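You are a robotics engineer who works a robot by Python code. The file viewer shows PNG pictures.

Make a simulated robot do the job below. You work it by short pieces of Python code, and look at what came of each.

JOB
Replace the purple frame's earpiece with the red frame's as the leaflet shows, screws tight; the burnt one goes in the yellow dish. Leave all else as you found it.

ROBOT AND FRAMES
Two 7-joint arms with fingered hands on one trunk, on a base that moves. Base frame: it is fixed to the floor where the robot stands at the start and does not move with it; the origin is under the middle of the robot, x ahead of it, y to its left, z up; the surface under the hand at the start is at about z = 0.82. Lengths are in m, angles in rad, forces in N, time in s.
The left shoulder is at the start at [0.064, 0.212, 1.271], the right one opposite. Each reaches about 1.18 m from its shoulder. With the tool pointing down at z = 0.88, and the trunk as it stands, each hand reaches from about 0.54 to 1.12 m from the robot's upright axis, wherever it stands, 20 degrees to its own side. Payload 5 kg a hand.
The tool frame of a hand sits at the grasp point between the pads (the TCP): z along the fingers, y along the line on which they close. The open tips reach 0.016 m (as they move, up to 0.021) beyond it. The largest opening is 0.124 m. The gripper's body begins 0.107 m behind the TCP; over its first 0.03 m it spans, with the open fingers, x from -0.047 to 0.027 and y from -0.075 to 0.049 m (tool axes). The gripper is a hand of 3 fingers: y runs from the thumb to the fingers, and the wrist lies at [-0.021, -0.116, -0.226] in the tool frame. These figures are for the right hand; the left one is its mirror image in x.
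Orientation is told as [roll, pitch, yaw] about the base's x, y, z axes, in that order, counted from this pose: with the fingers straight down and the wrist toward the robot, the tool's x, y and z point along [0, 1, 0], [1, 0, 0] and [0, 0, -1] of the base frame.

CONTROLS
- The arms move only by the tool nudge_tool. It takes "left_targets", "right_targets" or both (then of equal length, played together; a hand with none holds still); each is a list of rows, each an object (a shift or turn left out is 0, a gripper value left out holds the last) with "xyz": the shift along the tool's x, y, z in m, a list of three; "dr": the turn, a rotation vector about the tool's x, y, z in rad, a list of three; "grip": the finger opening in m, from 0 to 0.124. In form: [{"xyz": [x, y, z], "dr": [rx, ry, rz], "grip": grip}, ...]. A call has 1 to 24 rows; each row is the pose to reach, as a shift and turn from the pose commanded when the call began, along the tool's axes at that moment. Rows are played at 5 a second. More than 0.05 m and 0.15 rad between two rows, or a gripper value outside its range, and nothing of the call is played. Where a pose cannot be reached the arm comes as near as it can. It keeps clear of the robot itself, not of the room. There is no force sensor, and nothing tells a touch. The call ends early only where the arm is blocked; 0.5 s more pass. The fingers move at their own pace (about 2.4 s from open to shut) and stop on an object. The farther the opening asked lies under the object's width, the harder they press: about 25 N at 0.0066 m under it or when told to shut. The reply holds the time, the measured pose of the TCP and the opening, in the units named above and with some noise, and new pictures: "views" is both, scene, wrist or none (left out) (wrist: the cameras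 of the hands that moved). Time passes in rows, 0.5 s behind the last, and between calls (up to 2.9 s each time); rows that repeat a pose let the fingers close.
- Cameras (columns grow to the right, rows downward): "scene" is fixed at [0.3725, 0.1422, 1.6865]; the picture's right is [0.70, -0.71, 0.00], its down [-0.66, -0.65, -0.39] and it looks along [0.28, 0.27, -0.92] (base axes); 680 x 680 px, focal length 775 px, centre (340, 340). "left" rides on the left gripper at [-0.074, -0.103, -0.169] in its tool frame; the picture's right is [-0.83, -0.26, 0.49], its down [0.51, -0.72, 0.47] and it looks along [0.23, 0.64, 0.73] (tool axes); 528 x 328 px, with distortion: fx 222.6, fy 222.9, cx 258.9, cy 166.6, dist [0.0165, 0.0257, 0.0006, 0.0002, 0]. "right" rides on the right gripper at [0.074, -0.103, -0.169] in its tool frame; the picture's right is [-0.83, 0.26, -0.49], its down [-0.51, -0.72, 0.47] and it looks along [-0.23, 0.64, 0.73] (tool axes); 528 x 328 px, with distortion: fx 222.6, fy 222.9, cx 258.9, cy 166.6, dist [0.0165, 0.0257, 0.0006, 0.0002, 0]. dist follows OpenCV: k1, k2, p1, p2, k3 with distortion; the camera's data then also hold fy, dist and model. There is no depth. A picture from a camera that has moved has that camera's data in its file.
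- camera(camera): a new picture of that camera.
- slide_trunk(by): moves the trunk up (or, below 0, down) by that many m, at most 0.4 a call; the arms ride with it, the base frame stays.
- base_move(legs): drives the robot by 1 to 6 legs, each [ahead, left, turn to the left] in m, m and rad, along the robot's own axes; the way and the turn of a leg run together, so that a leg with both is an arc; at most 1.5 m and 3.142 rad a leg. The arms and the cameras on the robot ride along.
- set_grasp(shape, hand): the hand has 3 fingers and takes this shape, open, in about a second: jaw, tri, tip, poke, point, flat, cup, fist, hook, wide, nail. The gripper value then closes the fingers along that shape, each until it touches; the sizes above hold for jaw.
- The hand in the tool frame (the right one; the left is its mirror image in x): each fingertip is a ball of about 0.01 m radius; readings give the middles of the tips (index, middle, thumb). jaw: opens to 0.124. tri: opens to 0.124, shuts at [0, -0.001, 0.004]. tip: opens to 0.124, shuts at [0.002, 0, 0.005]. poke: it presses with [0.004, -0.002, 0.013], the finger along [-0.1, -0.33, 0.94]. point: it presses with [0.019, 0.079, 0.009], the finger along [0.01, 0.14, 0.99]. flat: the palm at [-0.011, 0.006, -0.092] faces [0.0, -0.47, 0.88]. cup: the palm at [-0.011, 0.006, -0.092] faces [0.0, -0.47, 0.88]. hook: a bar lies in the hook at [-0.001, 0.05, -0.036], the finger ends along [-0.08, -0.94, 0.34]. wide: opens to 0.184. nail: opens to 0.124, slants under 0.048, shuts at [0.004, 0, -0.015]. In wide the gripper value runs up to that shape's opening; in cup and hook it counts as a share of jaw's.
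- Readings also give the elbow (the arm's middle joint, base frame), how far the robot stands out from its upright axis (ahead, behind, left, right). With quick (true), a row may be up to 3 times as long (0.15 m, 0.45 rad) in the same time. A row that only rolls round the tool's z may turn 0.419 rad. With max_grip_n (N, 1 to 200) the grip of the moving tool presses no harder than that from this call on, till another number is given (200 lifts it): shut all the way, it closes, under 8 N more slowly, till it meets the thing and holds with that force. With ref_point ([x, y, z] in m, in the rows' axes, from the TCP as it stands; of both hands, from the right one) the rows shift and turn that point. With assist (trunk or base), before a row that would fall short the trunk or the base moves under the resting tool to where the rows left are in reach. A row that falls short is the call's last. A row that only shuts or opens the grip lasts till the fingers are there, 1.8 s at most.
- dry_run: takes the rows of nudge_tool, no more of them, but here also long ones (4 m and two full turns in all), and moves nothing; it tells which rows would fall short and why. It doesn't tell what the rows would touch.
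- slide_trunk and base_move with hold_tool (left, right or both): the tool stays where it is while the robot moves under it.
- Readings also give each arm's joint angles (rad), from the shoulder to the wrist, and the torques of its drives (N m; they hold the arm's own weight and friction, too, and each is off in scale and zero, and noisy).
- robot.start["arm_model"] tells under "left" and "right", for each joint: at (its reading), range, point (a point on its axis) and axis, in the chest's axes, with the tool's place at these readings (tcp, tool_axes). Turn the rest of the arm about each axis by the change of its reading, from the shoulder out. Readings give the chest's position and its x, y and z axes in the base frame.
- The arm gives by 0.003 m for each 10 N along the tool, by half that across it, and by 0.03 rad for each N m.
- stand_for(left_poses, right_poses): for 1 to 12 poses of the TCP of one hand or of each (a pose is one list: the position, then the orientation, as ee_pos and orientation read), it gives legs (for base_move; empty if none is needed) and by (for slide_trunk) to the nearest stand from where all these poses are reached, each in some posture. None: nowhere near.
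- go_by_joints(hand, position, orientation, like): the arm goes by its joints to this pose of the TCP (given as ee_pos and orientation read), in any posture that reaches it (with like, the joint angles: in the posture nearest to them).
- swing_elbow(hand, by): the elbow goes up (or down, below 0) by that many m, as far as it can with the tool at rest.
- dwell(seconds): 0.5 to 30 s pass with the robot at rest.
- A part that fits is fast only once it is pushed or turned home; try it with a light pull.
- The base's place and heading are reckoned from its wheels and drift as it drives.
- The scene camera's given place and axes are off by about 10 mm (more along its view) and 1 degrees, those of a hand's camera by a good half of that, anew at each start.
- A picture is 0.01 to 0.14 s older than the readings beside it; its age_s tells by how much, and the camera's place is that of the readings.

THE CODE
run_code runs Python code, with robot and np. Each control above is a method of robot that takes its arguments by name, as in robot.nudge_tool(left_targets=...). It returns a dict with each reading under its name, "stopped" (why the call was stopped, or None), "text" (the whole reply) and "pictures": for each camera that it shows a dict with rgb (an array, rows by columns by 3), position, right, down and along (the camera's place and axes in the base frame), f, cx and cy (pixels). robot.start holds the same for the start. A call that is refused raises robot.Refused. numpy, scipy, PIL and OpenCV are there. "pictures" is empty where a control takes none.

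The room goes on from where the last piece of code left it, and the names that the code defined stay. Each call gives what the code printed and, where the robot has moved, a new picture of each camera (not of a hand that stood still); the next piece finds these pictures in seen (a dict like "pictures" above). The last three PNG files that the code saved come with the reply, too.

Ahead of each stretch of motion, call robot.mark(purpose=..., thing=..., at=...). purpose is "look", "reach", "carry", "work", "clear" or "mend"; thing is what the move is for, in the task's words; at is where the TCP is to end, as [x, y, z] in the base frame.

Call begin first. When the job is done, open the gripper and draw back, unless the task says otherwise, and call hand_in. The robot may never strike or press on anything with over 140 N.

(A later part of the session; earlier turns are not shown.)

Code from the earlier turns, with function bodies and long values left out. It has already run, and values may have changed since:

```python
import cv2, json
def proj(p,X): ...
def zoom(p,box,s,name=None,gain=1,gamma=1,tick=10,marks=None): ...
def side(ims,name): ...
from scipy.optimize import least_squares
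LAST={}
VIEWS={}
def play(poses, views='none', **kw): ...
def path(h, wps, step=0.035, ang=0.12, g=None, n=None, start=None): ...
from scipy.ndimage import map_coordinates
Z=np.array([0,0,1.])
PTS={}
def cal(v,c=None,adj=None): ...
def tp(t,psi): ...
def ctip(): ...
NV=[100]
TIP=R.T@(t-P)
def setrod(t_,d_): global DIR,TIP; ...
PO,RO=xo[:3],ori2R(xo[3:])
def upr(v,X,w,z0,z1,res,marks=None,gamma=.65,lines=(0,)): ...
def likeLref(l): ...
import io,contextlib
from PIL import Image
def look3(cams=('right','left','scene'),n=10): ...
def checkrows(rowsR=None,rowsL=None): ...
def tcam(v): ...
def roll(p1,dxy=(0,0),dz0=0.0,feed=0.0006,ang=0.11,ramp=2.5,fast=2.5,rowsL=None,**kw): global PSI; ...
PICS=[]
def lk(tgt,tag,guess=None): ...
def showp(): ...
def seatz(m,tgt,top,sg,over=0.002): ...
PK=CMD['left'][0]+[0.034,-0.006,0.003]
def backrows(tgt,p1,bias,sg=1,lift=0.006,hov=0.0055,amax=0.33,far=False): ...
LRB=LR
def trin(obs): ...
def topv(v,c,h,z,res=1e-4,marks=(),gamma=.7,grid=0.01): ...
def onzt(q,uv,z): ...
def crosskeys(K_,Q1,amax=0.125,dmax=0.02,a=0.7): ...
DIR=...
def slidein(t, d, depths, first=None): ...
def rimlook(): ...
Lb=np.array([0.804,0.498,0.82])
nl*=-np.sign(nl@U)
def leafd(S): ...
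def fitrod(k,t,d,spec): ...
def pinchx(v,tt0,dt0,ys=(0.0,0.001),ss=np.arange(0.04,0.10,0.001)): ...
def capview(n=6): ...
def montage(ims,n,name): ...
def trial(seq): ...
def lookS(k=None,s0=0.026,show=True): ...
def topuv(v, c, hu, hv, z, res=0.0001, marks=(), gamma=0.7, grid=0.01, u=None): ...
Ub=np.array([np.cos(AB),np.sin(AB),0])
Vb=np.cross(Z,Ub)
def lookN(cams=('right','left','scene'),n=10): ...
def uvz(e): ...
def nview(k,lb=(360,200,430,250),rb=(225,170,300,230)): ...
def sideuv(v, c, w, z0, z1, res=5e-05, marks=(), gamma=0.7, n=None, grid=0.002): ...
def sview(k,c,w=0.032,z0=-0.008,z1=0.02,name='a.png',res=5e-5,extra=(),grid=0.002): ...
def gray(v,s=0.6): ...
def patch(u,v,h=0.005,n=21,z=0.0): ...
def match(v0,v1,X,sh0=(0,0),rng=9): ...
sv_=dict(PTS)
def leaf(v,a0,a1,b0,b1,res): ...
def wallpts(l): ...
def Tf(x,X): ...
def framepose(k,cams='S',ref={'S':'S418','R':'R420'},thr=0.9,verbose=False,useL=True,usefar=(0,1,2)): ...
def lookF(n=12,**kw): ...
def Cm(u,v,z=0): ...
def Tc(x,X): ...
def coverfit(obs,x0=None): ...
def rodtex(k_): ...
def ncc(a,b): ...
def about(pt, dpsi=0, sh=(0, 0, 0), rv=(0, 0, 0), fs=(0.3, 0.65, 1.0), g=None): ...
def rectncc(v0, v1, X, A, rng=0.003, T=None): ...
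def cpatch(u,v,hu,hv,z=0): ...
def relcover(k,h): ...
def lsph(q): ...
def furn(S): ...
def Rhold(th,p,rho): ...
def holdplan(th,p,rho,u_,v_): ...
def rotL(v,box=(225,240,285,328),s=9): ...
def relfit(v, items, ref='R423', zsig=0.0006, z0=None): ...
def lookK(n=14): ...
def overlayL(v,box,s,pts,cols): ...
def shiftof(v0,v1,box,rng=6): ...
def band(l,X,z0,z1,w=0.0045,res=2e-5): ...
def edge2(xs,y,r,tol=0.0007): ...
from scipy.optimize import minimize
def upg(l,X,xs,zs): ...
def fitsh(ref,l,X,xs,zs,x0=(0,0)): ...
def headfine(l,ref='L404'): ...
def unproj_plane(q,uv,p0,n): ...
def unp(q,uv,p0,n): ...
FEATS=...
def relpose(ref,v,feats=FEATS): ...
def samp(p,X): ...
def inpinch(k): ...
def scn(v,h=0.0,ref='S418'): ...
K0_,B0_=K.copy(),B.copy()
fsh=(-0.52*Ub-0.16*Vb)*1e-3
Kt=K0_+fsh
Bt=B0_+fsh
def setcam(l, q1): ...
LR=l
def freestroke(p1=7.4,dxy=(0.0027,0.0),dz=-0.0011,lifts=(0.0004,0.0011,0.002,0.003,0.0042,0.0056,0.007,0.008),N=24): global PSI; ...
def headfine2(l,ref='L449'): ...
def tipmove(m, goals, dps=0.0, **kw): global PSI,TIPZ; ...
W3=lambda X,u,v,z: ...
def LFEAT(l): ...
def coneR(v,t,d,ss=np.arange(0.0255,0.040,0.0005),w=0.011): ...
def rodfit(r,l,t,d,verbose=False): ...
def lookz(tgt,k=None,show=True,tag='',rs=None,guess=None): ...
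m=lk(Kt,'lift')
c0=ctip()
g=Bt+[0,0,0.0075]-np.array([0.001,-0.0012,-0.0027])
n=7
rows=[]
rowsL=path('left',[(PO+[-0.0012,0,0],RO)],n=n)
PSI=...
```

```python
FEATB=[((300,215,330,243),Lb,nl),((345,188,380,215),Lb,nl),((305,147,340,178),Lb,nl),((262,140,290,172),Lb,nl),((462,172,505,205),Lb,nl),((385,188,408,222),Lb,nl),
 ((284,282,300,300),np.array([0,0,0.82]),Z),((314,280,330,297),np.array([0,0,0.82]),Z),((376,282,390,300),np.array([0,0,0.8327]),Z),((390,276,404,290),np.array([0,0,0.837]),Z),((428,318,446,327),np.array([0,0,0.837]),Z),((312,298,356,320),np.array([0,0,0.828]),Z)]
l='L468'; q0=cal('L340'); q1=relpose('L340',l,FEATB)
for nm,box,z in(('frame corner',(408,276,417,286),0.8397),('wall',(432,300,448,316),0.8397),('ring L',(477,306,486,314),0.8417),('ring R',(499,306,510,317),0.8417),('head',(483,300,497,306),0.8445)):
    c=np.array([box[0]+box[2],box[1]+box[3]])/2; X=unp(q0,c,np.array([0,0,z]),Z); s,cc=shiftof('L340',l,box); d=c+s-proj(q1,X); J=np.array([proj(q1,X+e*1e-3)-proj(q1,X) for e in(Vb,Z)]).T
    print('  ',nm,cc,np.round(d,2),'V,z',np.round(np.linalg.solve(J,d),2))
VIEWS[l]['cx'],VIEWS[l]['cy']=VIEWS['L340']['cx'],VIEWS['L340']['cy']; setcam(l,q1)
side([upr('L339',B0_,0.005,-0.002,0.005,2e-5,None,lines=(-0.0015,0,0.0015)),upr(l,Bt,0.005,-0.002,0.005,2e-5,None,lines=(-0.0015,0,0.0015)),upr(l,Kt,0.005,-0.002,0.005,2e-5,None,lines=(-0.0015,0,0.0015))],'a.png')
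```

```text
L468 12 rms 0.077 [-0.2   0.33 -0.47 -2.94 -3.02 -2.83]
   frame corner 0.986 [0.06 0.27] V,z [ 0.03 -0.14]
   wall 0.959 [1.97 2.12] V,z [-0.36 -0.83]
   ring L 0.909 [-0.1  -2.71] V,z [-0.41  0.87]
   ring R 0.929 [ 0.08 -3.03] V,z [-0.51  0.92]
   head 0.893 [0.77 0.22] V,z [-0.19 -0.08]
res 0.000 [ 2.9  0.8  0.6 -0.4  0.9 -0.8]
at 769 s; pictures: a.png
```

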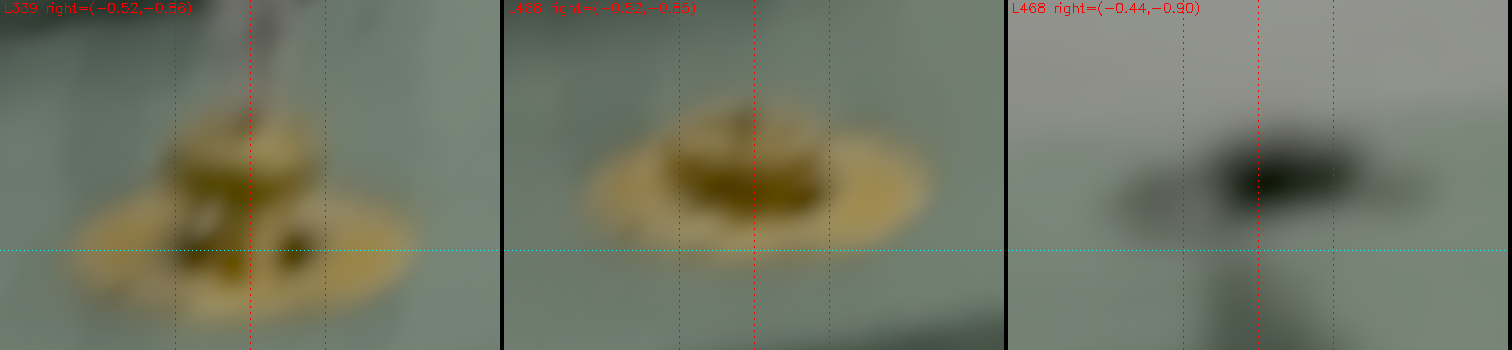

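```python
def relpose(ref,v,feats,verbose=False):
    q=cal(ref); X=[];Y=[]
    for box,p0,n in feats:
        c=np.array([box[0]+box[2],box[1]+box[3]])/2; s,cc=shiftof(ref,v,box,rng=3)
        if cc>0.93: X.append(unp(q,c,p0,n)); Y.append(c+s)
    X=np.array(X);Y=np.array(Y)
    def cam(a):
        p=dict(q); Ra=cv2.Rodrigues(np.array(a[3:],float))[0]; p['position']=q['position']+a[:3]
        for k_ in('right','down','along'): p[k_]=Ra@q[k_]
        return p
    s=least_squares(lambda a:np.r_[(proj(cam(a),X)-Y).ravel()/0.06,a/np.array([1.5e-3]*3+[5e-3]*3)],np.zeros(6),x_scale=1e-3,loss='soft_l1')
    if verbose: print(v,len(X),'rms %.3f'%(np.sqrt((s.fun[:-6]**2).mean())*0.06),np.round(s.x*1e3,2))
    return cam(s.x)
likeLref_old=likeLref
def likeLref(l):
    q1=relpose(LR,l,FEATL); VIEWS[l]['cx'],VIEWS[l]['cy']=VIEWS[LR]['cx'],VIEWS[LR]['cy']
    with contextlib.redirect_stdout(io.StringIO()): setcam(l,q1)
LRK='L449'; LR='L468'; FEATL=FEATB
def headB(l,ref='L468',X=None):
    X=Bt if X is None else X
    xs=np.r_[np.arange(-0.0024,-0.0007,1e-4),np.arange(0.0007,0.0022,1e-4)]; h,c=fitsh(ref,l,X,xs,np.arange(0.0005,0.0030,1e-4))
    xr=np.r_[np.arange(-0.0042,-0.0023,1e-4),np.arange(0.0023,0.0045,1e-4)]; r,c2=fitsh(ref,l,X,xr,np.arange(-0.0008,0.0028,1e-4))
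    kh,c3=fitsh(ref,l,Kt,np.arange(-0.002,0.003,1e-4),np.arange(0.0005,0.0035,1e-4))
    print(l,'head',np.round(h,2),'ring',np.round(r,2),'black',np.round(kh,2),'%.3f %.3f %.3f'%(c,c2,c3))
for n_ in('brass','black','pinb','pink'): PTS[n_]=sv_[n_]+(-0.45*Ub-0.4*Vb+1.0*Z)*1e-3
m=lookz(Bt,k=468,show=False)
PICS.clear(); m=seatz(m,Bt,0.0023,-1); showp(); headB('L%d'%(NV[0]+100))
```

```text
468 t 769.3 psi 7.27 9 rms 0.22 [ 0.2  0.8 -1.9  2.3  0.   1.8] 
  tip-tgt [-1.77  1.24  8.26] lean [-0.008  0.008] tip in tool [ 4.5 -6.7 87.6] at pinch [1.9 0.2] true-cmd [ 0.4 -0.6 -2. ] gap 0.0032
hover  469 t770 psi 7.23 tip [-0.1  0.   3.7] tool [ 4.8 -7.2 87.3] pinch [1.9 0.1] bias [ 0.8  0.2 -2.8] lean [-0.011  0.003] el 1.26 q6 0.88
land   470 t771 psi 7.17 tip [ 1.3 -0.3  1.7] tool [ 3.6 -6.1 89.2] pinch [1.4 1. ] bias [ 0.3 -0.3  0.4] lean [ 0.    -0.003] el 1.25 q6 0.94
POOR SEAT
L470 head [ 0.05 -0.05] ring [-0.03 -0.05] black [0.03 0.04] 0.945 0.886 0.995
at 771 s; pictures: scene, right, a.png
```

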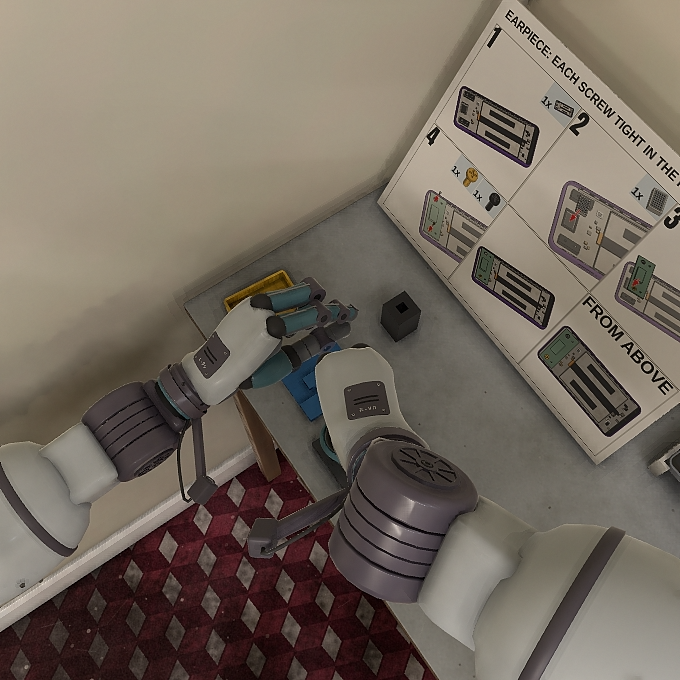

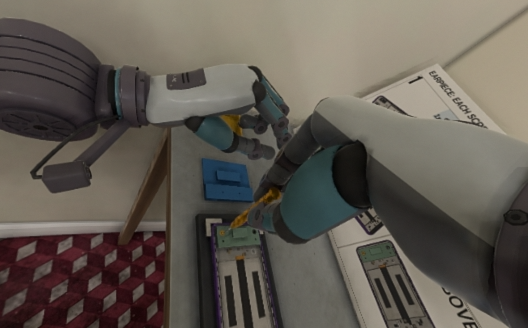

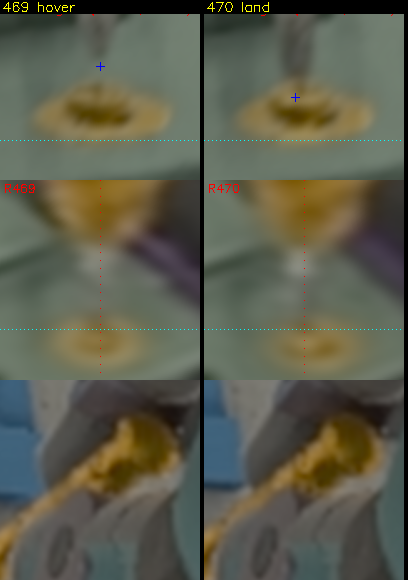

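```python
robot.mark(purpose='mend',thing='brass screw',at=[float(x) for x in tp(Bt+[0,0,0.0023],1.9)[0]])
PICS.clear(); setrod(np.array([0.0044,-0.0067,0.0875]),DIR); TIPZ=TIP.copy()
roll(4.55,dxy=(-0.0023,0.0005),dz0=-0.0001,feed=0.0,ang=0.128,fast=1.2); m=lk(Bt,'turn',Bt+[0,0,0.0023]); headB('L%d'%(NV[0]+100)); showp()
side([upr(v,Bt,0.006,-0.002,0.006,2.5e-5,None,lines=()) for v in('L470','L%d'%(NV[0]+100))],'b.png')
```

```text
turn   471 t776 psi 4.55 tip [ 0.2 -2.1 -0. ] tool [ 3.7 -4.3 90.9] pinch [1.9 0.1] bias [ 3.9 -0.   0.2] lean [-0.019 -0.023] el 1.26 q6 2.01
L471 head [ 0.62 -0.17] ring [0.16 1.52] black [-0.06  0.04] 0.513 0.767 0.899
at 776 s; pictures: scene, right, a.png, b.png
```

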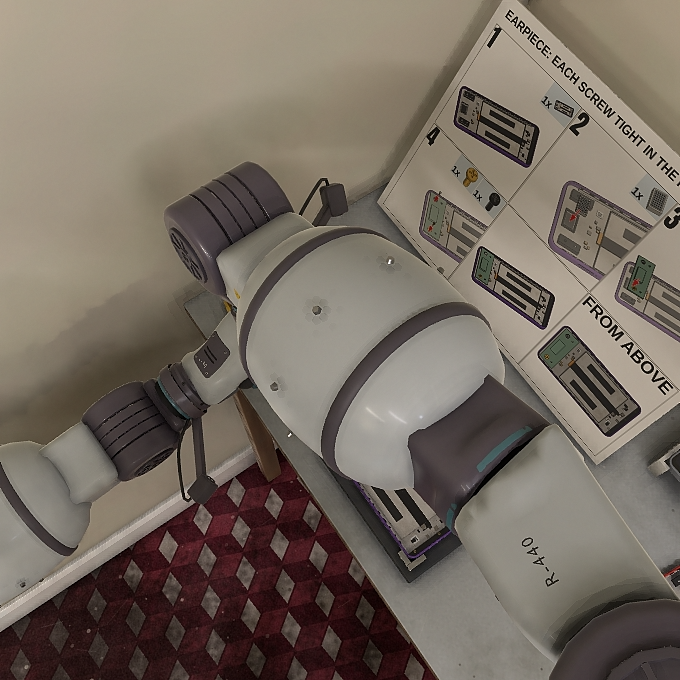

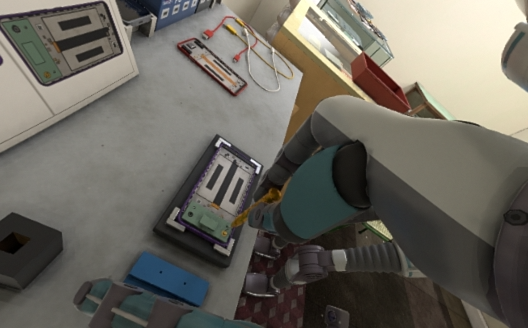

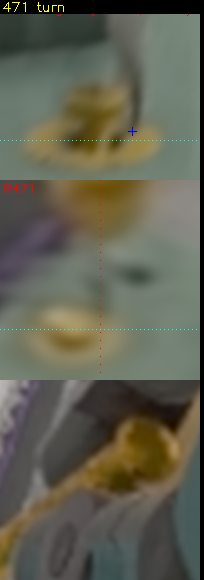

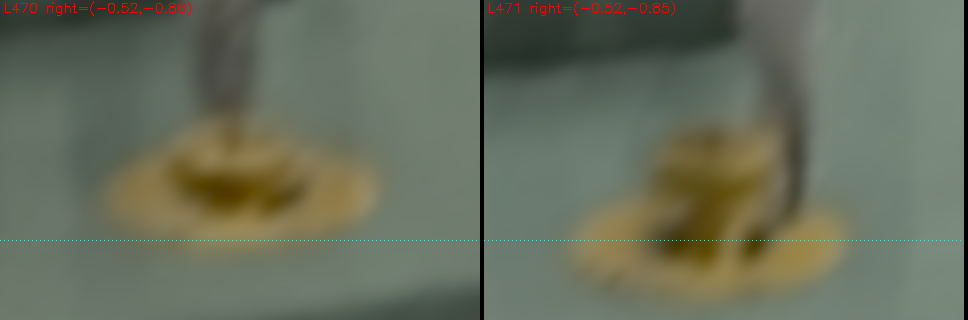

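```python
PICS.clear(); tt=np.array([0.0040,-0.0055,0.0875]); t=W3(Bt,0.4,-2.2,0.3); m=(t,None,tt,None)
for n_ in('brass','black','pinb','pink'): PTS[n_]=sv_[n_]+fsh
tipmove(m,[W3(Bt,0.4,-2.3,3.5),W3(Bt,0.3,-1.9,6.5),W3(Bt,0,-0.6,7.2)],dps=0.0); m=lk(Bt,'lift'); l='L%d'%(NV[0]+100); showp()
def headB2(l,ref='L338'):
    # head against ring, cover seated; L338: caught at the thread's start
    def fs(xs,zs):
        A=upg(ref,B0_,xs,zs); A=A-A.mean(); A/=np.linalg.norm(A)
        def f(s): b=upg(l,Bt,xs+s[0]*1e-3,zs+s[1]*1e-3); b=b-b.mean(); return -(A*b).sum()/np.linalg.norm(b)
        s=minimize(f,(0,0),method='Nelder-Mead',options=dict(initial_simplex=np.array([[0,0],[.15,0],[0,.15]]),xatol=.004,fatol=1e-6)); return s.x,-s.fun
    h,c=fs(np.r_[np.arange(-0.0022,-0.0006,1e-4),np.arange(0.0006,0.0022,1e-4)],np.arange(0.0009,0.0032,1e-4))
    def yc(v,X):
        q=cal(v); n=np.cross(Z,X-q['position']); n/=-np.linalg.norm(n); xs=np.arange(-0.005,0.005,5e-5); zs=np.arange(-0.0025,0.004,5e-5); uv=proj(q,X+xs[None,:,None]*n+zs[:,None,None]*Z); C=np.stack([map_coordinates(VIEWS[v]['fl'][...,c_],[uv[...,1],uv[...,0]],order=3,mode='nearest') for c_ in range(3)],-1); y=np.clip(((C[...,0]-C[...,2])/(C.mean(2)+10)-0.08)/0.2,0,1)
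        o=[]
        for it in range(4):
            x0=o[0] if o else 0; W=y*(np.abs(xs-x0)>0.0021)[None]*(zs<0.0016)[:,None]; Wl,Wr=W*(xs<x0),W*(xs>x0); o=[x0+0.5*((Wr.sum()-Wl.sum())*5e-5**2/0.0017),((Wl*zs[:,None]).sum()/Wl.sum()+(Wr*zs[:,None]).sum()/Wr.sum())/2]
        Wh=y*((zs>o[1]+0.0015)&(zs<o[1]+0.0021))[:,None]; xh=(Wh*xs).sum()/Wh.sum()
        return np.array(o)*1e3,(xh-o[0])*1e3
    (r1,x1),(r0,x0)=yc(l,Bt),yc(ref,B0_); print(l,'head-ring (shade)',np.round(h-(r1-r0),2),'%.3f'%c,'by colour x %.2f'%(x1-x0),'ring',np.round(r1-r0,2))
for v in('L334','L339','L343',l): 
    if v!=l: Bt_=Bt; Bt=B0_; headB2(v); Bt=Bt_
    else: headB2(v)
side([upr('L338',B0_,0.006,-0.002,0.006,2.5e-5,None,lines=()),upr(l,Bt,0.006,-0.002,0.006,2.5e-5,None,lines=()),upr(l,Kt,0.006,-0.002,0.006,2.5e-5,None,lines=(0,))],'b.png')
```

```text
lift   472 t777 psi 4.55 tip [ 0.2 -0.3  7. ] tool [ 4.2 -5.4 87.7] pinch [ 2.1 -0.2] bias [ 3.1 -1.1 -2.7] lean [-0.015 -0.01 ] el 1.27 q6 2.01
L334 head-ring (shade) [ 0.15 -0.27] 0.881 by colour x 0.06 ring [-0.05  0.02]
L339 head-ring (shade) [ 0.   -0.01] 0.951 by colour x 0.06 ring [-0.04  0.02]
L343 head-ring (shade) [-0.09  0.02] 0.913 by colour x -0.10 ring [-0.1  -0.05]
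L472 head-ring (shade) [0.18 0.14] 0.898 by colour x 0.10 ring [-0.09 -0.02]
at 777 s; pictures: scene, right, a.png, b.png
```

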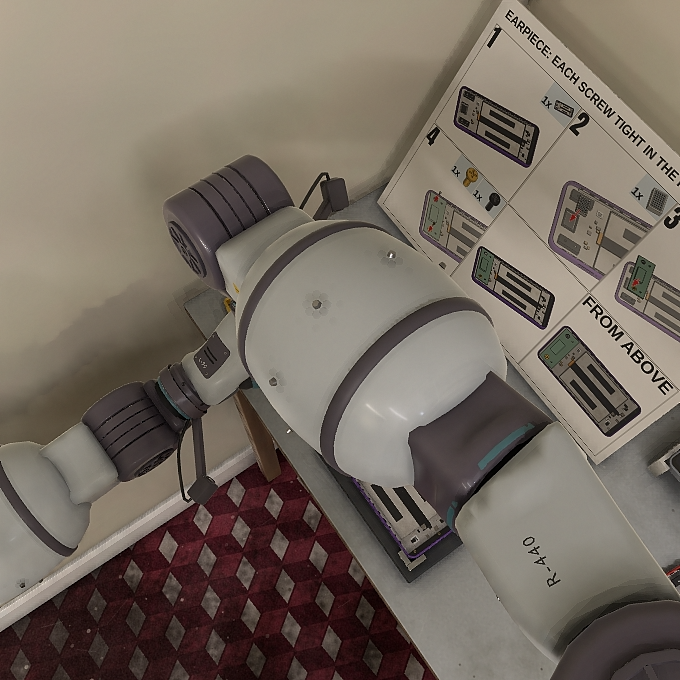

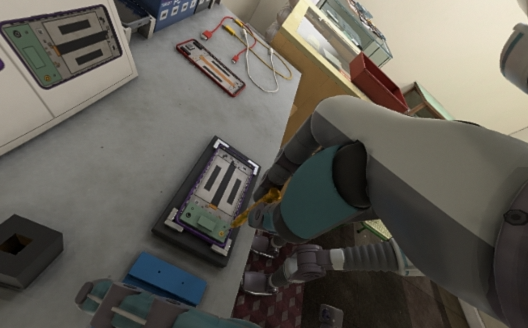

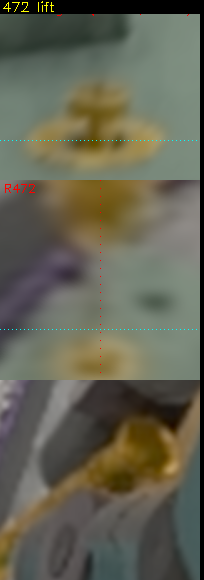

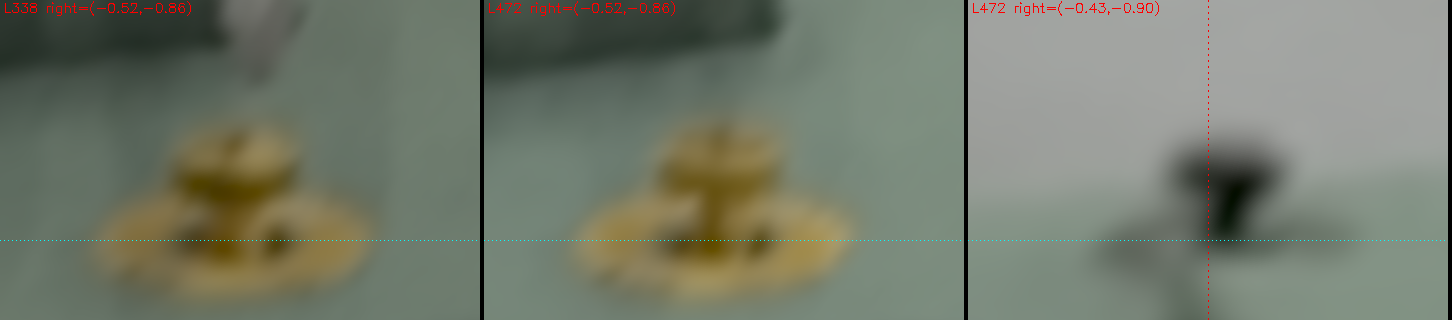

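```python
def turnseg(m,tgt,top,p1,dz=0.0,gain=0.7,lifts=None,ang=0.128):
    # one part of a stroke, with the hand's known drift taken out
    global TIPZ,PSI
    bx=lambda p:np.interp(p,[1.85,4.55,7.3],[0.0009,0.0033,0.0010]); by=lambda p:np.interp(p,[1.85,4.55,7.3],[-0.0014,-0.0011,-0.0008])
    tt=(m[2]+TIP)/2; c_old=ctip(); setrod(tt,DIR); TIPZ=TIP.copy()
    e=(tgt-m[0])[:2]*gain; p0=PSI; c0=ctip(); nl_=0 if lifts is None else len(lifts); N=min(24,int(np.ceil(abs(p1-p0)/ang+1.5))); i=np.arange(1,N+1); w=np.minimum(1,np.minimum(i/2.5,(N+1-i)/2.5)); f=np.cumsum(w)/w.sum(); L=np.r_[np.zeros(N-nl_),lifts if nl_ else []]
    rows=[]
    for j,x,l_ in zip(i,f,L):
        p=p0+(p1-p0)*x; rows.append(tp(c0+np.r_[e*min(1,j/4)-[bx(p)-bx(p0),by(p)-by(p0)],dz*min(1,j/2)+l_],p))
    r=play({'right':rows}); PSI=p1
    return lk(tgt,'turn' if lifts is None else 'lift',tgt+[0,0,top] if lifts is None else None)
PICS.clear(); setrod(m[2],DIR); TIPZ=TIP.copy()
rows=backrows(Bt,7.25,np.array([0.0008,-0.0005,-0.0026]),-1,lift=0.002,hov=0.0048)
robot.mark(purpose='mend',thing='brass screw',at=[float(x) for x in rows[-1][0]])
r=play({'right':rows},quick=True); PSI=7.25; m=lk(Bt,'back')
m=seatz(m,Bt,0.0023,-1); showp()
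```

```text
back   473 t780 psi 7.25 tip [0.  0.  4.3] tool [ 3.7 -5.7 88.4] pinch [1.9 0.1] bias [ 0.6  0.  -2.4] lean [0.01  0.002] el 1.27 q6 0.86
land   474 t781 psi 7.20 tip [-0.4 -0.3  2. ] tool [ 4.4 -6.6 87.7] pinch [1.9 0.2] bias [ 1.3  0.1 -1.4] lean [-0.003  0.005] el 1.26 q6 0.90
at 781 s; pictures: scene, right, a.png
```

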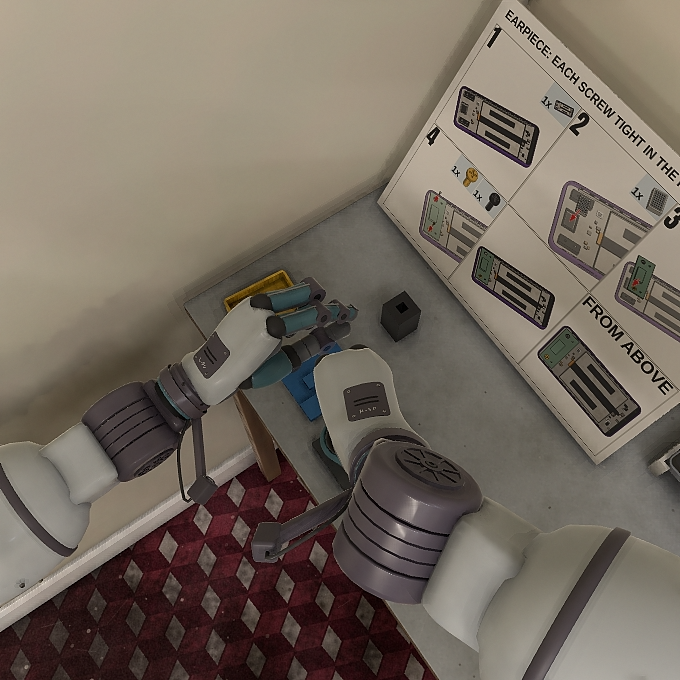

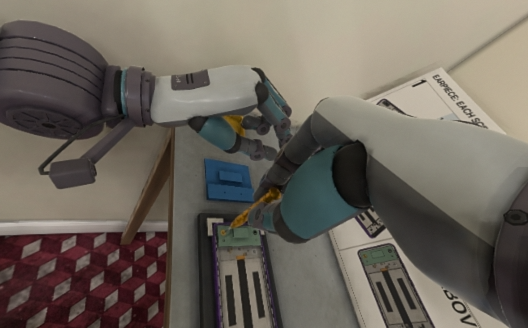

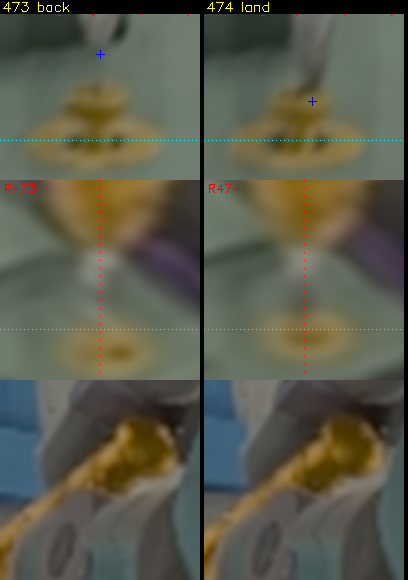

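```python
Bt=Bt+0.00015*Vb; PICS.clear()
def good(m,tgt,top,lim=0.0012): return np.linalg.norm((m[0]-tgt)[:2])<lim and m[0][2]-tgt[2]>top-0.0011 and not LAST['stopped']
for p1,dz in((5.45,-0.0008),(3.65,0.0),(1.88,-0.0003)):
    m=turnseg(m,Bt,0.0023,p1,dz)
    if not good(m,Bt,0.0023,0.0014): break
showp(); headB2('L%d'%(NV[0]+100))
```

```text
turn   475 t785 psi 5.45 tip [ 0.1 -0.4  2. ] tool [ 4.3 -8.4 86.3] pinch [ 3.6 -2.5] bias [ 3.8 -2.5 -1.8] lean [-0.014 -0.021] el 1.24 q6 2.01
turn   476 t789 psi 3.65 tip [ 4.1 -2.1  1.5] tool [ 8.3 -9.9 88.7] pinch [0.6 2.2] bias [ 3.  -1.4  0.3] lean [ 0.082 -0.023] el 1.21 q6 1.94
L476 head-ring (shade) [ 0.08 -0.24] 0.864 by colour x 0.17 ring [-0.11 -0.13]
at 789 s; pictures: scene, right, a.png
```

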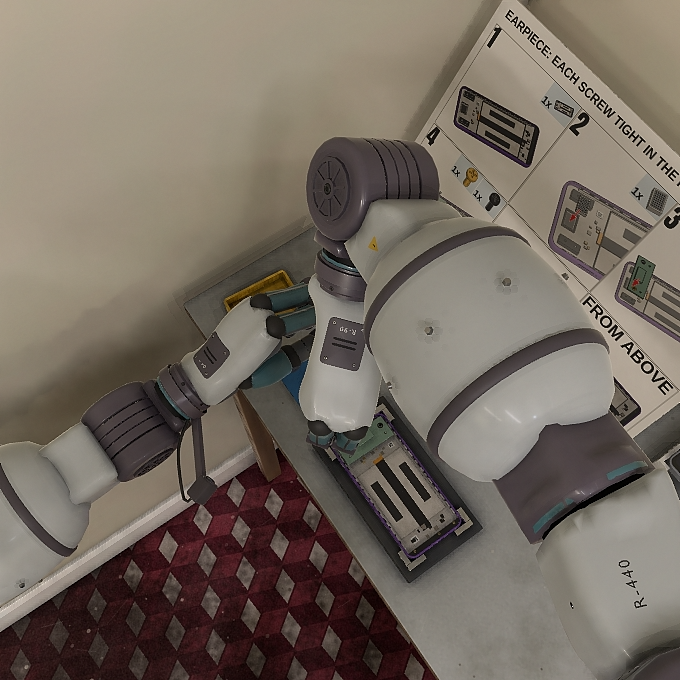

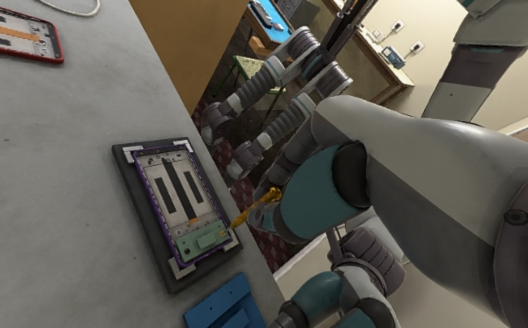

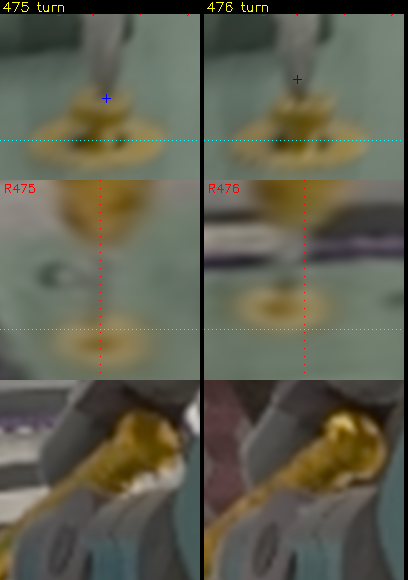

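```python
PICS.clear(); m=(Bt+[0,0,0.002],None,np.array([0.0043,-0.0068,0.0875]),None); m=turnseg(m,Bt,0.0023,1.88,0.0); showp(); headB2('L%d'%(NV[0]+100))
```

```text
turn   477 t793 psi 1.88 tip [-0.6  0.2  1.8] tool [ 4.4 -8.5 86.2] pinch [ 3.3 -2.1] bias [ 0.8  0.1 -2.1] lean [0.01  0.013] el 1.23 q6 0.75
L477 head-ring (shade) [ 0.14 -0.25] 0.857 by colour x 0.16 ring [-0.06 -0.07]
at 793 s; pictures: scene, right, a.png
```

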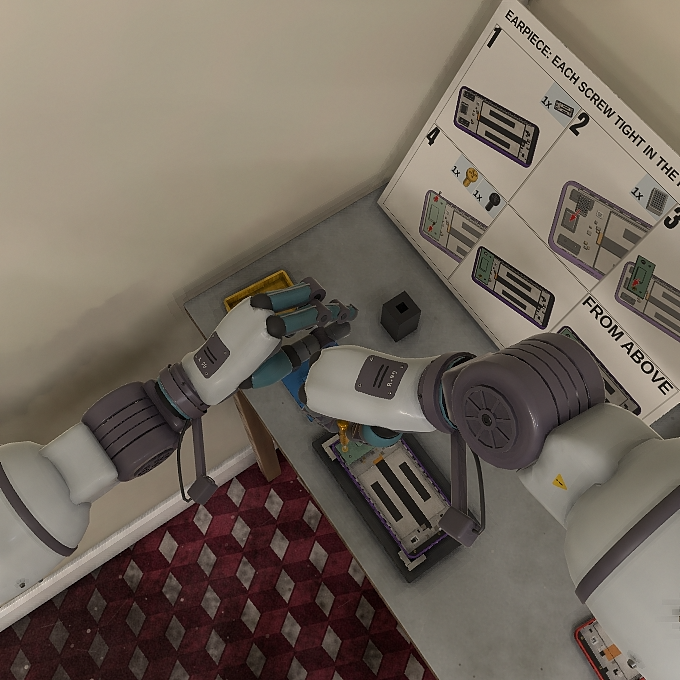

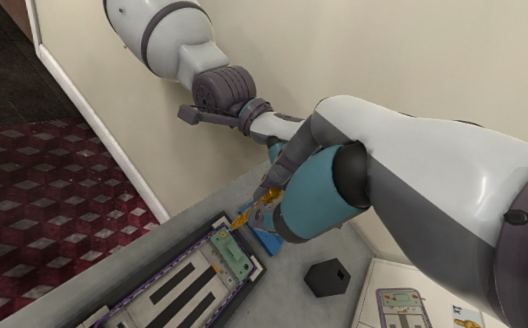

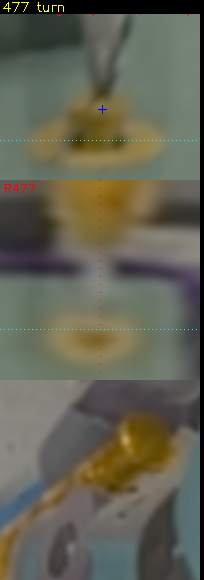

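```python
PICS.clear(); robot.mark(purpose='mend',thing='brass screw',at=[float(x) for x in tp(Bt+[0,0,0.007],7.35)[0]])
m=(m[0],None,np.array([0.0043,-0.0072,0.0872]),None); m=turnseg(m,Bt,0.0023,4.55,-0.0005); headB2('L%d'%(NV[0]+100))
if good(m,Bt,0.0023,0.0013):
    m=turnseg(m,Bt,0.0023,7.4,0.0,lifts=(0.0008,0.0022,0.004,0.0056,0.0064)); headB2('L%d'%(NV[0]+100))
showp(); l='L%d'%(NV[0]+100)
side([upr('L472',Bt,0.006,-0.002,0.006,2.5e-5,None,lines=()),upr(l,Bt,0.006,-0.002,0.006,2.5e-5,None,lines=()),upr(l,Kt,0.006,-0.002,0.006,2.5e-5,None,lines=(0,))],'b.png')
```

```text
turn   478 t798 psi 4.55 tip [ 0.3 -0.1  2.2] tool [ 4.9 -7.6 88.1] pinch [2. 0.] bias [ 3.3 -1.5  0.7] lean [0.001 0.007] el 1.26 q6 2.01
L478 head-ring (shade) [ 0.12 -0.13] 0.838 by colour x 0.19 ring [ 0.06 -0.07]
lift   479 t803 psi 7.40 tip [0.9 0.5 6.7] tool [ 4.3 -7.2 88.1] pinch [ 2.1 -0.1] bias [ 1.7 -0.6 -1.3] lean [-0.    -0.003] el 1.27 q6 0.74
L479 head-ring (shade) [0.22 0.19] 0.858 by colour x 0.14 ring [-0.03 -0.02]
at 803 s; pictures: scene, right, a.png, b.png
```

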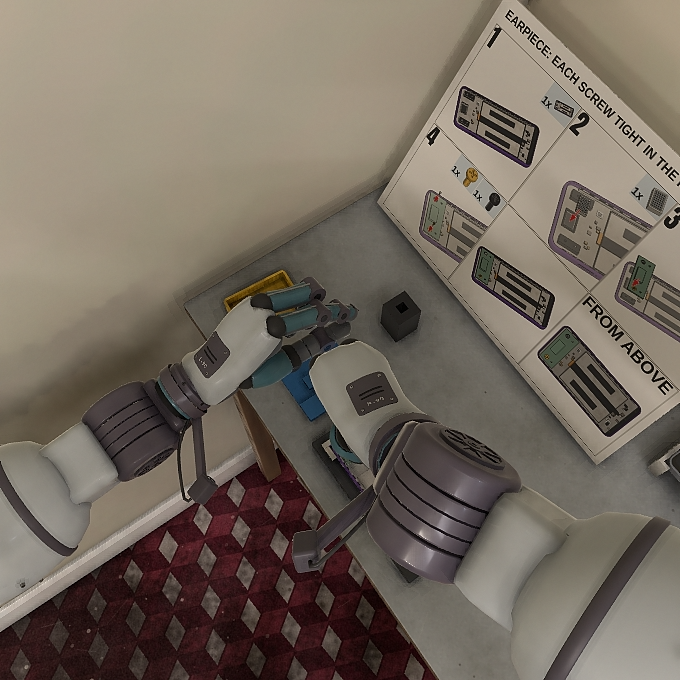

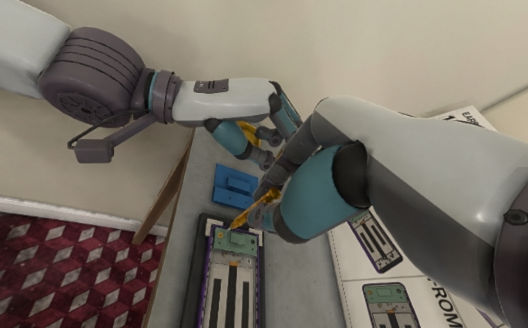

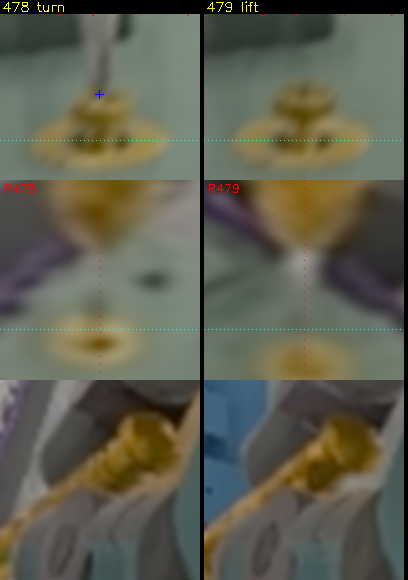

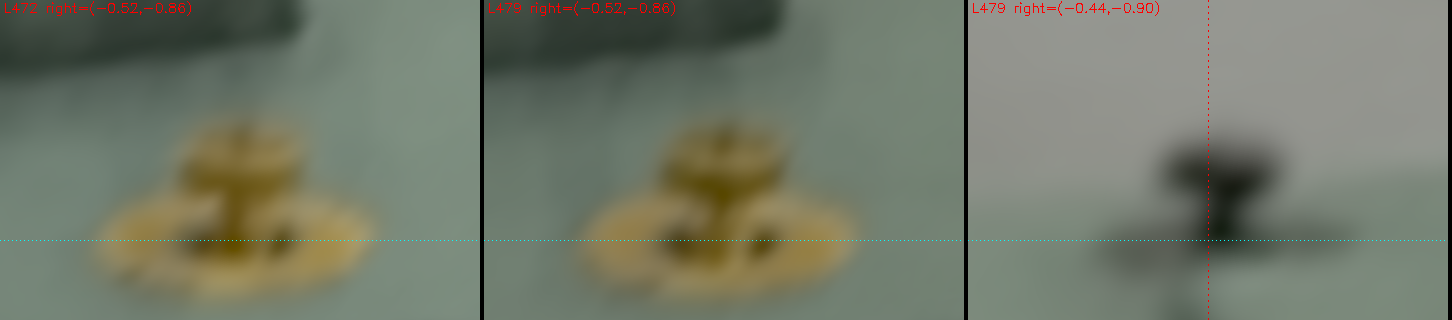

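```python
PICS.clear(); setrod(m[2],DIR); TIPZ=TIP.copy()
rows=backrows(Bt,4.42,np.array([0.0032,-0.0012,-0.0026]),1,lift=0.001,hov=0.0048)
robot.mark(purpose='mend',thing='brass screw',at=[float(x) for x in rows[-1][0]])
r=play({'right':rows},quick=True); PSI=4.42; m=lk(Bt,'back')
m=seatz(m,Bt,0.0023,1)
if m is not None:
    headB2('L%d'%(NV[0]+100)); m=turnseg(m,Bt,0.0023,7.35,-0.0003,lifts=(0.0008,0.0022,0.004,0.0056,0.0064)); headB2('L%d'%(NV[0]+100))
showp(); l='L%d'%(NV[0]+100)
side([upr('L479',Bt,0.006,-0.002,0.006,2.5e-5,None,lines=()),upr(l,Bt,0.006,-0.002,0.006,2.5e-5,None,lines=()),upr(l,Kt,0.006,-0.002,0.006,2.5e-5,None,lines=(0,))],'b.png')
```

```text
back   480 t807 psi 4.42 tip [0.5 0.4 5.4] tool [ 5.1 -7.8 87.4] pinch [ 2.4 -0.6] bias [ 2.7 -1.1 -2.6] lean [-0.003  0.011] el 1.27 q6 2.00
land   481 t808 psi 4.47 tip [ 0.1 -0.3  2.5] tool [ 4.  -7.4 88.2] pinch [ 2.1 -0.2] bias [ 4.  -1.3  0.2] lean [-0.01   0.007] el 1.27 q6 2.01
L481 head-ring (shade) [0.25 0.09] 0.899 by colour x 0.18 ring [ 0.   -0.01]
lift   482 t813 psi 7.35 tip [-1.   0.9  8.8] tool [ 6.3 -7.4 86.5] pinch [1.8 0.3] bias [ 1.6 -0.9 -1.1] lean [-0.026  0.005] el 1.27 q6 0.78
L482 head-ring (shade) [0.26 0.25] 0.908 by colour x 0.19 ring [-0.13 -0.04]
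at 813 s; pictures: scene, a.png, b.png
```

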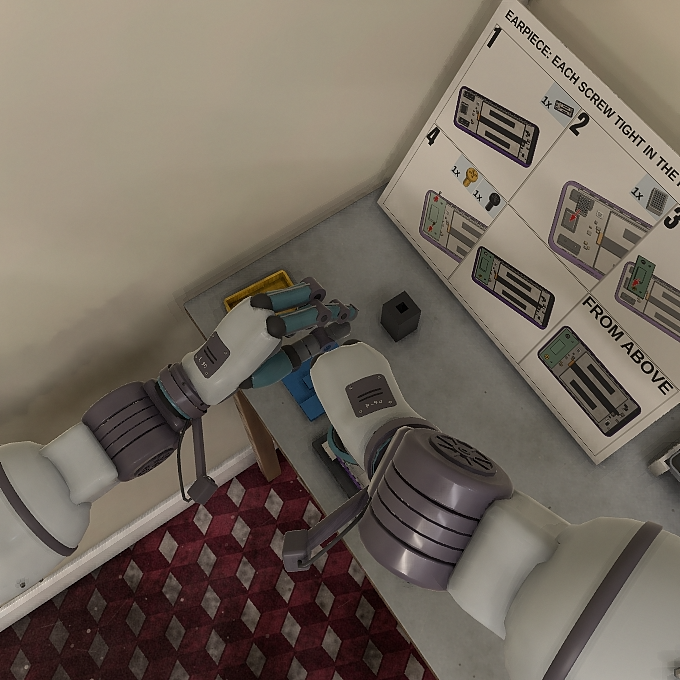

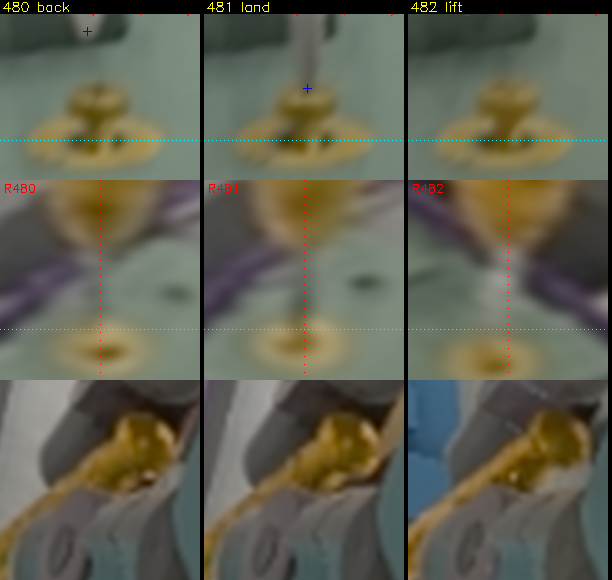

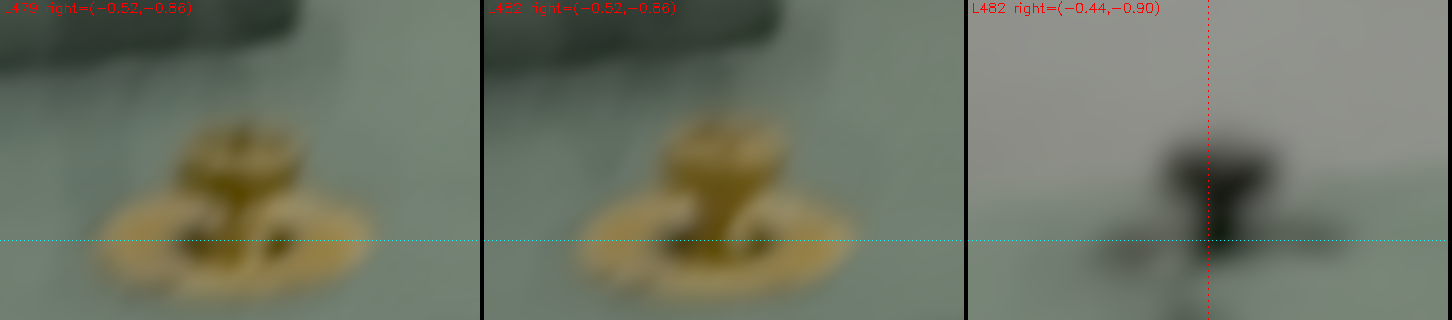

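```python
ims=[]
for k_ in range(468,483):
    l='L%d'%k_; fc,c1=shiftof('L472',l,(406,275,416,286),rng=3); hd,c2=shiftof('L472',l,(427,268,441,273),rng=3); rg,c3=shiftof('L472',l,(438,273,447,278),rng=3)
    print(k_,'head-frame px',np.round(hd-fc,2),c2,'ring-frame',np.round(rg-fc,2),c3,c1)
    s=fc; ims.append(zoom(VIEWS[l],(422+s[0],266+s[1],448+s[0],281+s[1]),11,gamma=.7,tick=0)); ims[-1][::4,130]=(255,0,0); cv2.putText(ims[-1],str(k_),(2,14),0,.5,(255,255,0),1)
montage(ims,5,'a.png'); q=cal('L472'); print([np.round(proj(q,Kt+d*1e-3)-proj(q,Kt),2) for d in (Ub,Vb,Z)])
```

```text
468 head-frame px [ 0.54 -0.21] 0.908 ring-frame [-2.68 -2.17] 0.941 0.984
469 head-frame px [ 0.56 -0.18] 0.902 ring-frame [-0.87 -2.07] 0.95 0.985
470 head-frame px [ 0.59 -0.25] 0.9 ring-frame [-3.57 -2.24] 0.961 0.987
471 head-frame px [0.24 0.05] 0.996 ring-frame [0.77 0.23] 0.979 0.991
472 head-frame px [0.01 0.01] 0.999 ring-frame [0.02 0.06] 0.996 0.999
473 head-frame px [0.21 0.  ] 0.996 ring-frame [0.8  0.12] 0.987 0.99
474 head-frame px [0.26 0.01] 0.996 ring-frame [0.65 0.22] 0.976 0.989
475 head-frame px [-0.09 -0.09] 0.996 ring-frame [-0.01 -0.05] 0.981 0.993
476 head-frame px [0.05 0.  ] 0.996 ring-frame [0.49 0.18] 0.991 0.994
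477 head-frame px [ 0.12 -0.04] 0.994 ring-frame [0.81 0.19] 0.967 0.991
478 head-frame px [-0.11  0.02] 0.996 ring-frame [0.07 0.42] 0.981 0.993
479 head-frame px [ 0.19 -0.04] 0.996 ring-frame [0.48 0.17] 0.974 0.988
480 head-frame px [-0.08 -0.08] 0.995 ring-frame [0.37 0.13] 0.988 0.991
481 head-frame px [-0.23  0.  ] 0.996 ring-frame [0.31 0.3 ] 0.975 0.993
482 head-frame px [ 0.11 -0.07] 0.995 ring-frame [0.46 0.13] 0.989 0.989
[array([-0.76, -0.45]), array([-1.96,  0.24]), array([-0.85, -1.85])]
at 813 s; pictures: a.png
```

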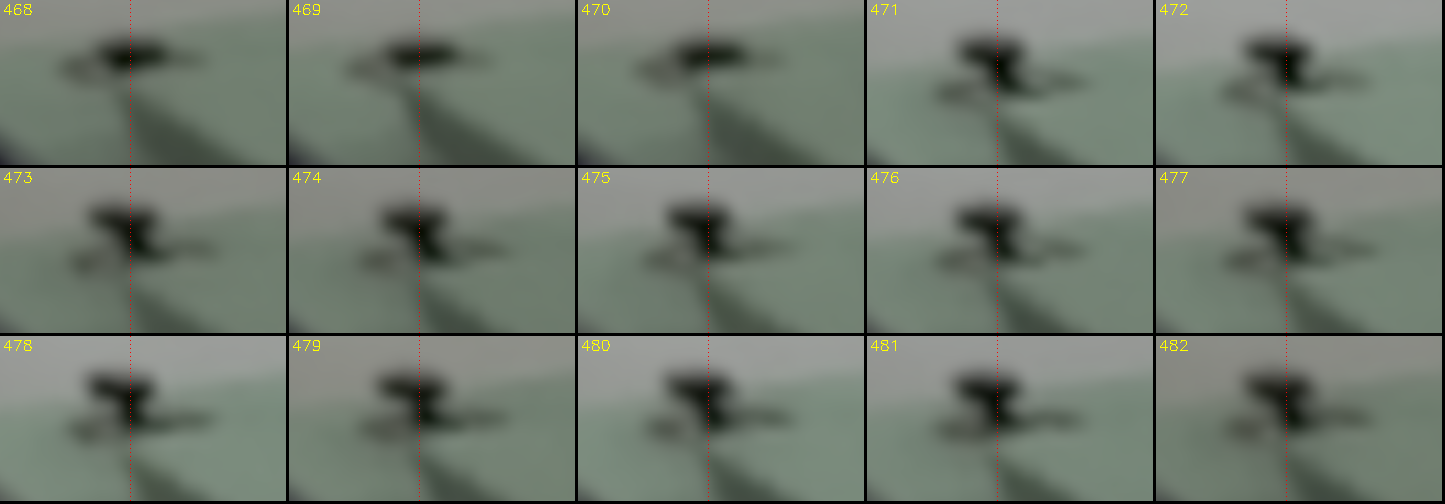

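```python
rowsL=path('left',[(PK+[-0.0012,0,0],RO)],n=4)
if checkrows(None,rowsL)>0.015:
    robot.mark(purpose='look',thing='black screw',at=[float(x) for x in PK])
    r=play({'left':rowsL}); k=look3(('left',),24); l='L%d'%k
    LR='L449'; FEATL=FEATS; likeLref(l)
    for v in('L467','L460'): likeLref(v)
    xf=np.arange(-0.016,-0.009,1e-4)
    def headfine3(l,ref='L404'):
        def fs(xs,zs):
            A=upg(ref,K0_,xs,zs); A=A-A.mean(); A/=np.linalg.norm(A)
            def f(s): b=upg(l,Kt,xs+s[0]*1e-3,zs+s[1]*1e-3); b=b-b.mean(); return -(A*b).sum()/np.linalg.norm(b)
            s=minimize(f,(0,0),method='Nelder-Mead',options=dict(initial_simplex=np.array([[0,0],[.15,0],[0,.15]]),xatol=.004,fatol=1e-6)); return np.round(s.x,2),round(-s.fun,3)
        print(l,'head',fs(np.arange(-0.0024,0.0025,1e-4),np.arange(0.0014,0.0034,1e-4)),'shank',fs(np.arange(-0.0016,0.0016,1e-4),np.arange(0.0,0.001,1e-4))[0][0],'ring',fs(np.r_[np.arange(-0.0044,-0.0022,1e-4),np.arange(0.0023,0.0045,1e-4)],np.arange(-0.0016,0.0015,1e-4)),'frame',fs(np.arange(-0.016,-0.0115,1e-4),np.arange(-0.004,0.0005,1e-4)))
    for v in('L460','L467',l): headfine3(v)
    side([upr('L404',K0_,0.006,-0.002,0.006,2.5e-5,None,lines=(0,)),upr(l,Kt,0.006,-0.002,0.006,2.5e-5,None,lines=(0,)),upr('L384',K0_,0.006,-0.002,0.006,2.5e-5,None,lines=(0,))],'b.png')
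```

```text
hands 0.043 room R [0.197 0.314 0.116] L [0.048 0.587 0.031] err 0.000 0.000 end R [ 2.03  0.25 -1.84  1.9  -2.22  0.78 -2.24  1.27] L [0.25 0.59 0.01 1.88 0.41 0.19 0.41 0.87]
L460 head (array([-0.08, -0.01]), np.float64(0.952)) shank 0.31 ring (array([0.31, 1.39]), np.float64(0.962)) frame (array([-0.09,  0.19]), np.float64(0.988))
L467 head (array([ 0.14, -0.05]), np.float64(0.952)) shank 0.08 ring (array([-0.07,  1.35]), np.float64(0.958)) frame (array([-0.1 ,  0.24]), np.float64(0.978))
L483 head (array([-0.12,  0.09]), np.float64(0.995)) shank -0.01 ring (array([0.01, 0.11]), np.float64(0.988)) frame (array([-0.11,  0.18]), np.float64(0.98))
at 814 s; pictures: scene, left, b.png
```

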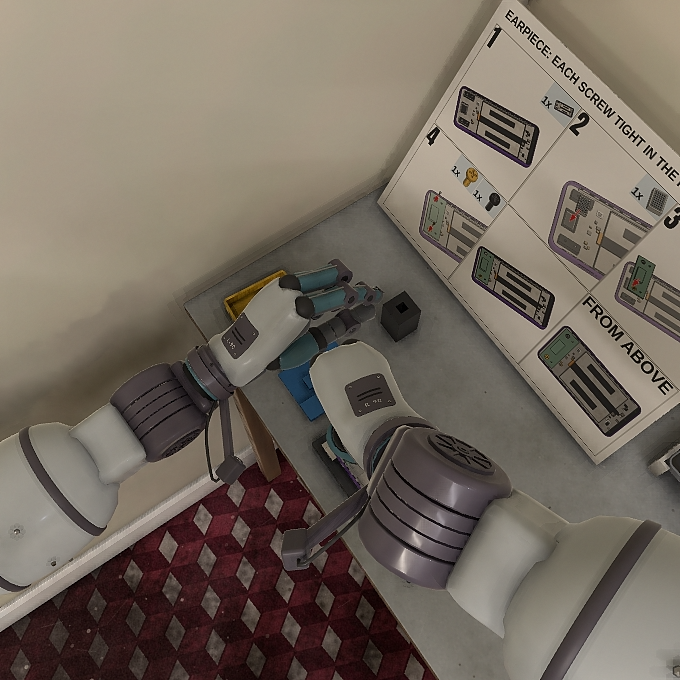

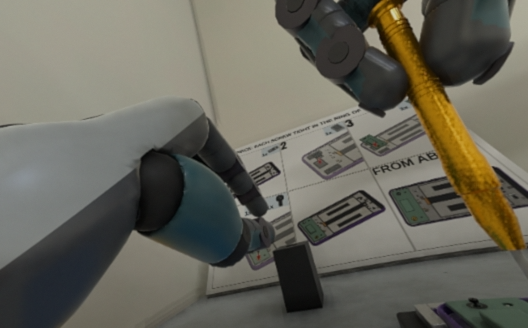

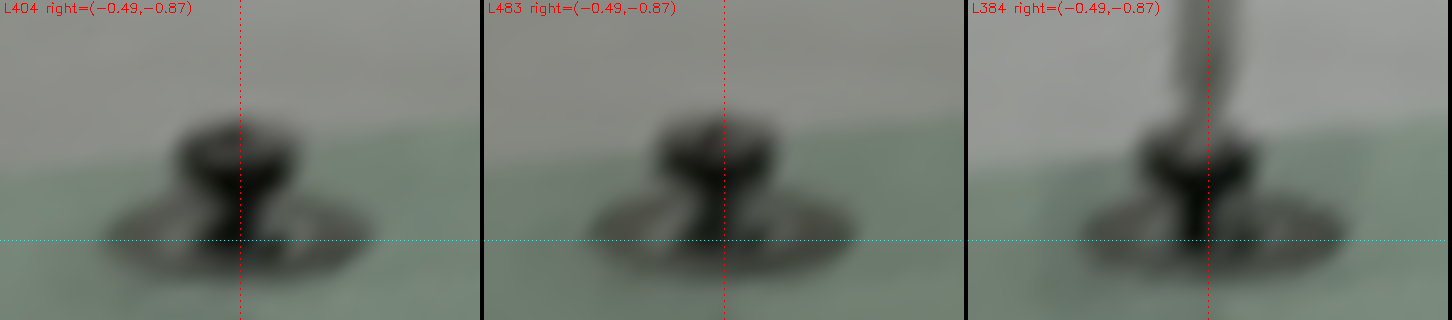

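```python
Kt=Kt+0.0001*Vb
PICS.clear(); setrod(np.array([0.0052,-0.0074,0.0873]),DIR); TIPZ=TIP.copy(); c0=ctip(); g=Kt+[0,0,0.0052]-np.array([0.0014,-0.0008,-0.0025]); n=8; rows=[]
for i in range(1,n+1):
    x=i/n; e=min(1,x*1.15); e=e*e*(3-2*e); p=c0+(g-c0)*e; p[2]=c0[2]+(g[2]-c0[2])*x**3+0.005*np.sin(np.pi*x); rows.append(tp(p,PSI-0.004*i))
if checkrows(rows,None)>0.015:
    robot.mark(purpose='mend',thing='black screw',at=[float(x) for x in rows[-1][0]])
    r=play({'right':rows}); PSI-=0.004*n; m=lk(Kt,'over'); m=seatz(m,Kt,0.0024,-1); showp()
```

```text
hands 0.041 room R [0.196 0.318 0.114] L [0.049 0.587 0.033] err 0.000 0.000 end R [ 2.04  0.25 -1.85  1.81 -2.16  0.74 -2.31  1.27] L [0.25 0.59 0.01 1.88 0.41 0.18 0.41 0.87]
over   484 t816 psi 7.32 tip [-0.3  1.1  7.1] tool [ 5.8 -6.9 86.9] pinch [1.5 0.8] bias [ 1.3 -0.4 -1. ] lean [-0.027  0.004] el 1.27 q6 0.73
hover  485 t817 psi 7.28 tip [-0.5  0.   4. ] tool [ 6.5 -7.8 85.3] pinch [1.6 0.7] bias [ 2.1  0.  -2.9] lean [-0.024 -0.   ] el 1.27 q6 0.78
land   486 t818 psi 7.22 tip [ 0.6 -0.8  2.5] tool [ 5.3 -7.5 85.3] pinch [1.4 0.9] bias [ 1.6 -0.2 -0.9] lean [-0.017 -0.01 ] el 1.26 q6 0.82
at 818 s; pictures: scene, right, a.png
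```

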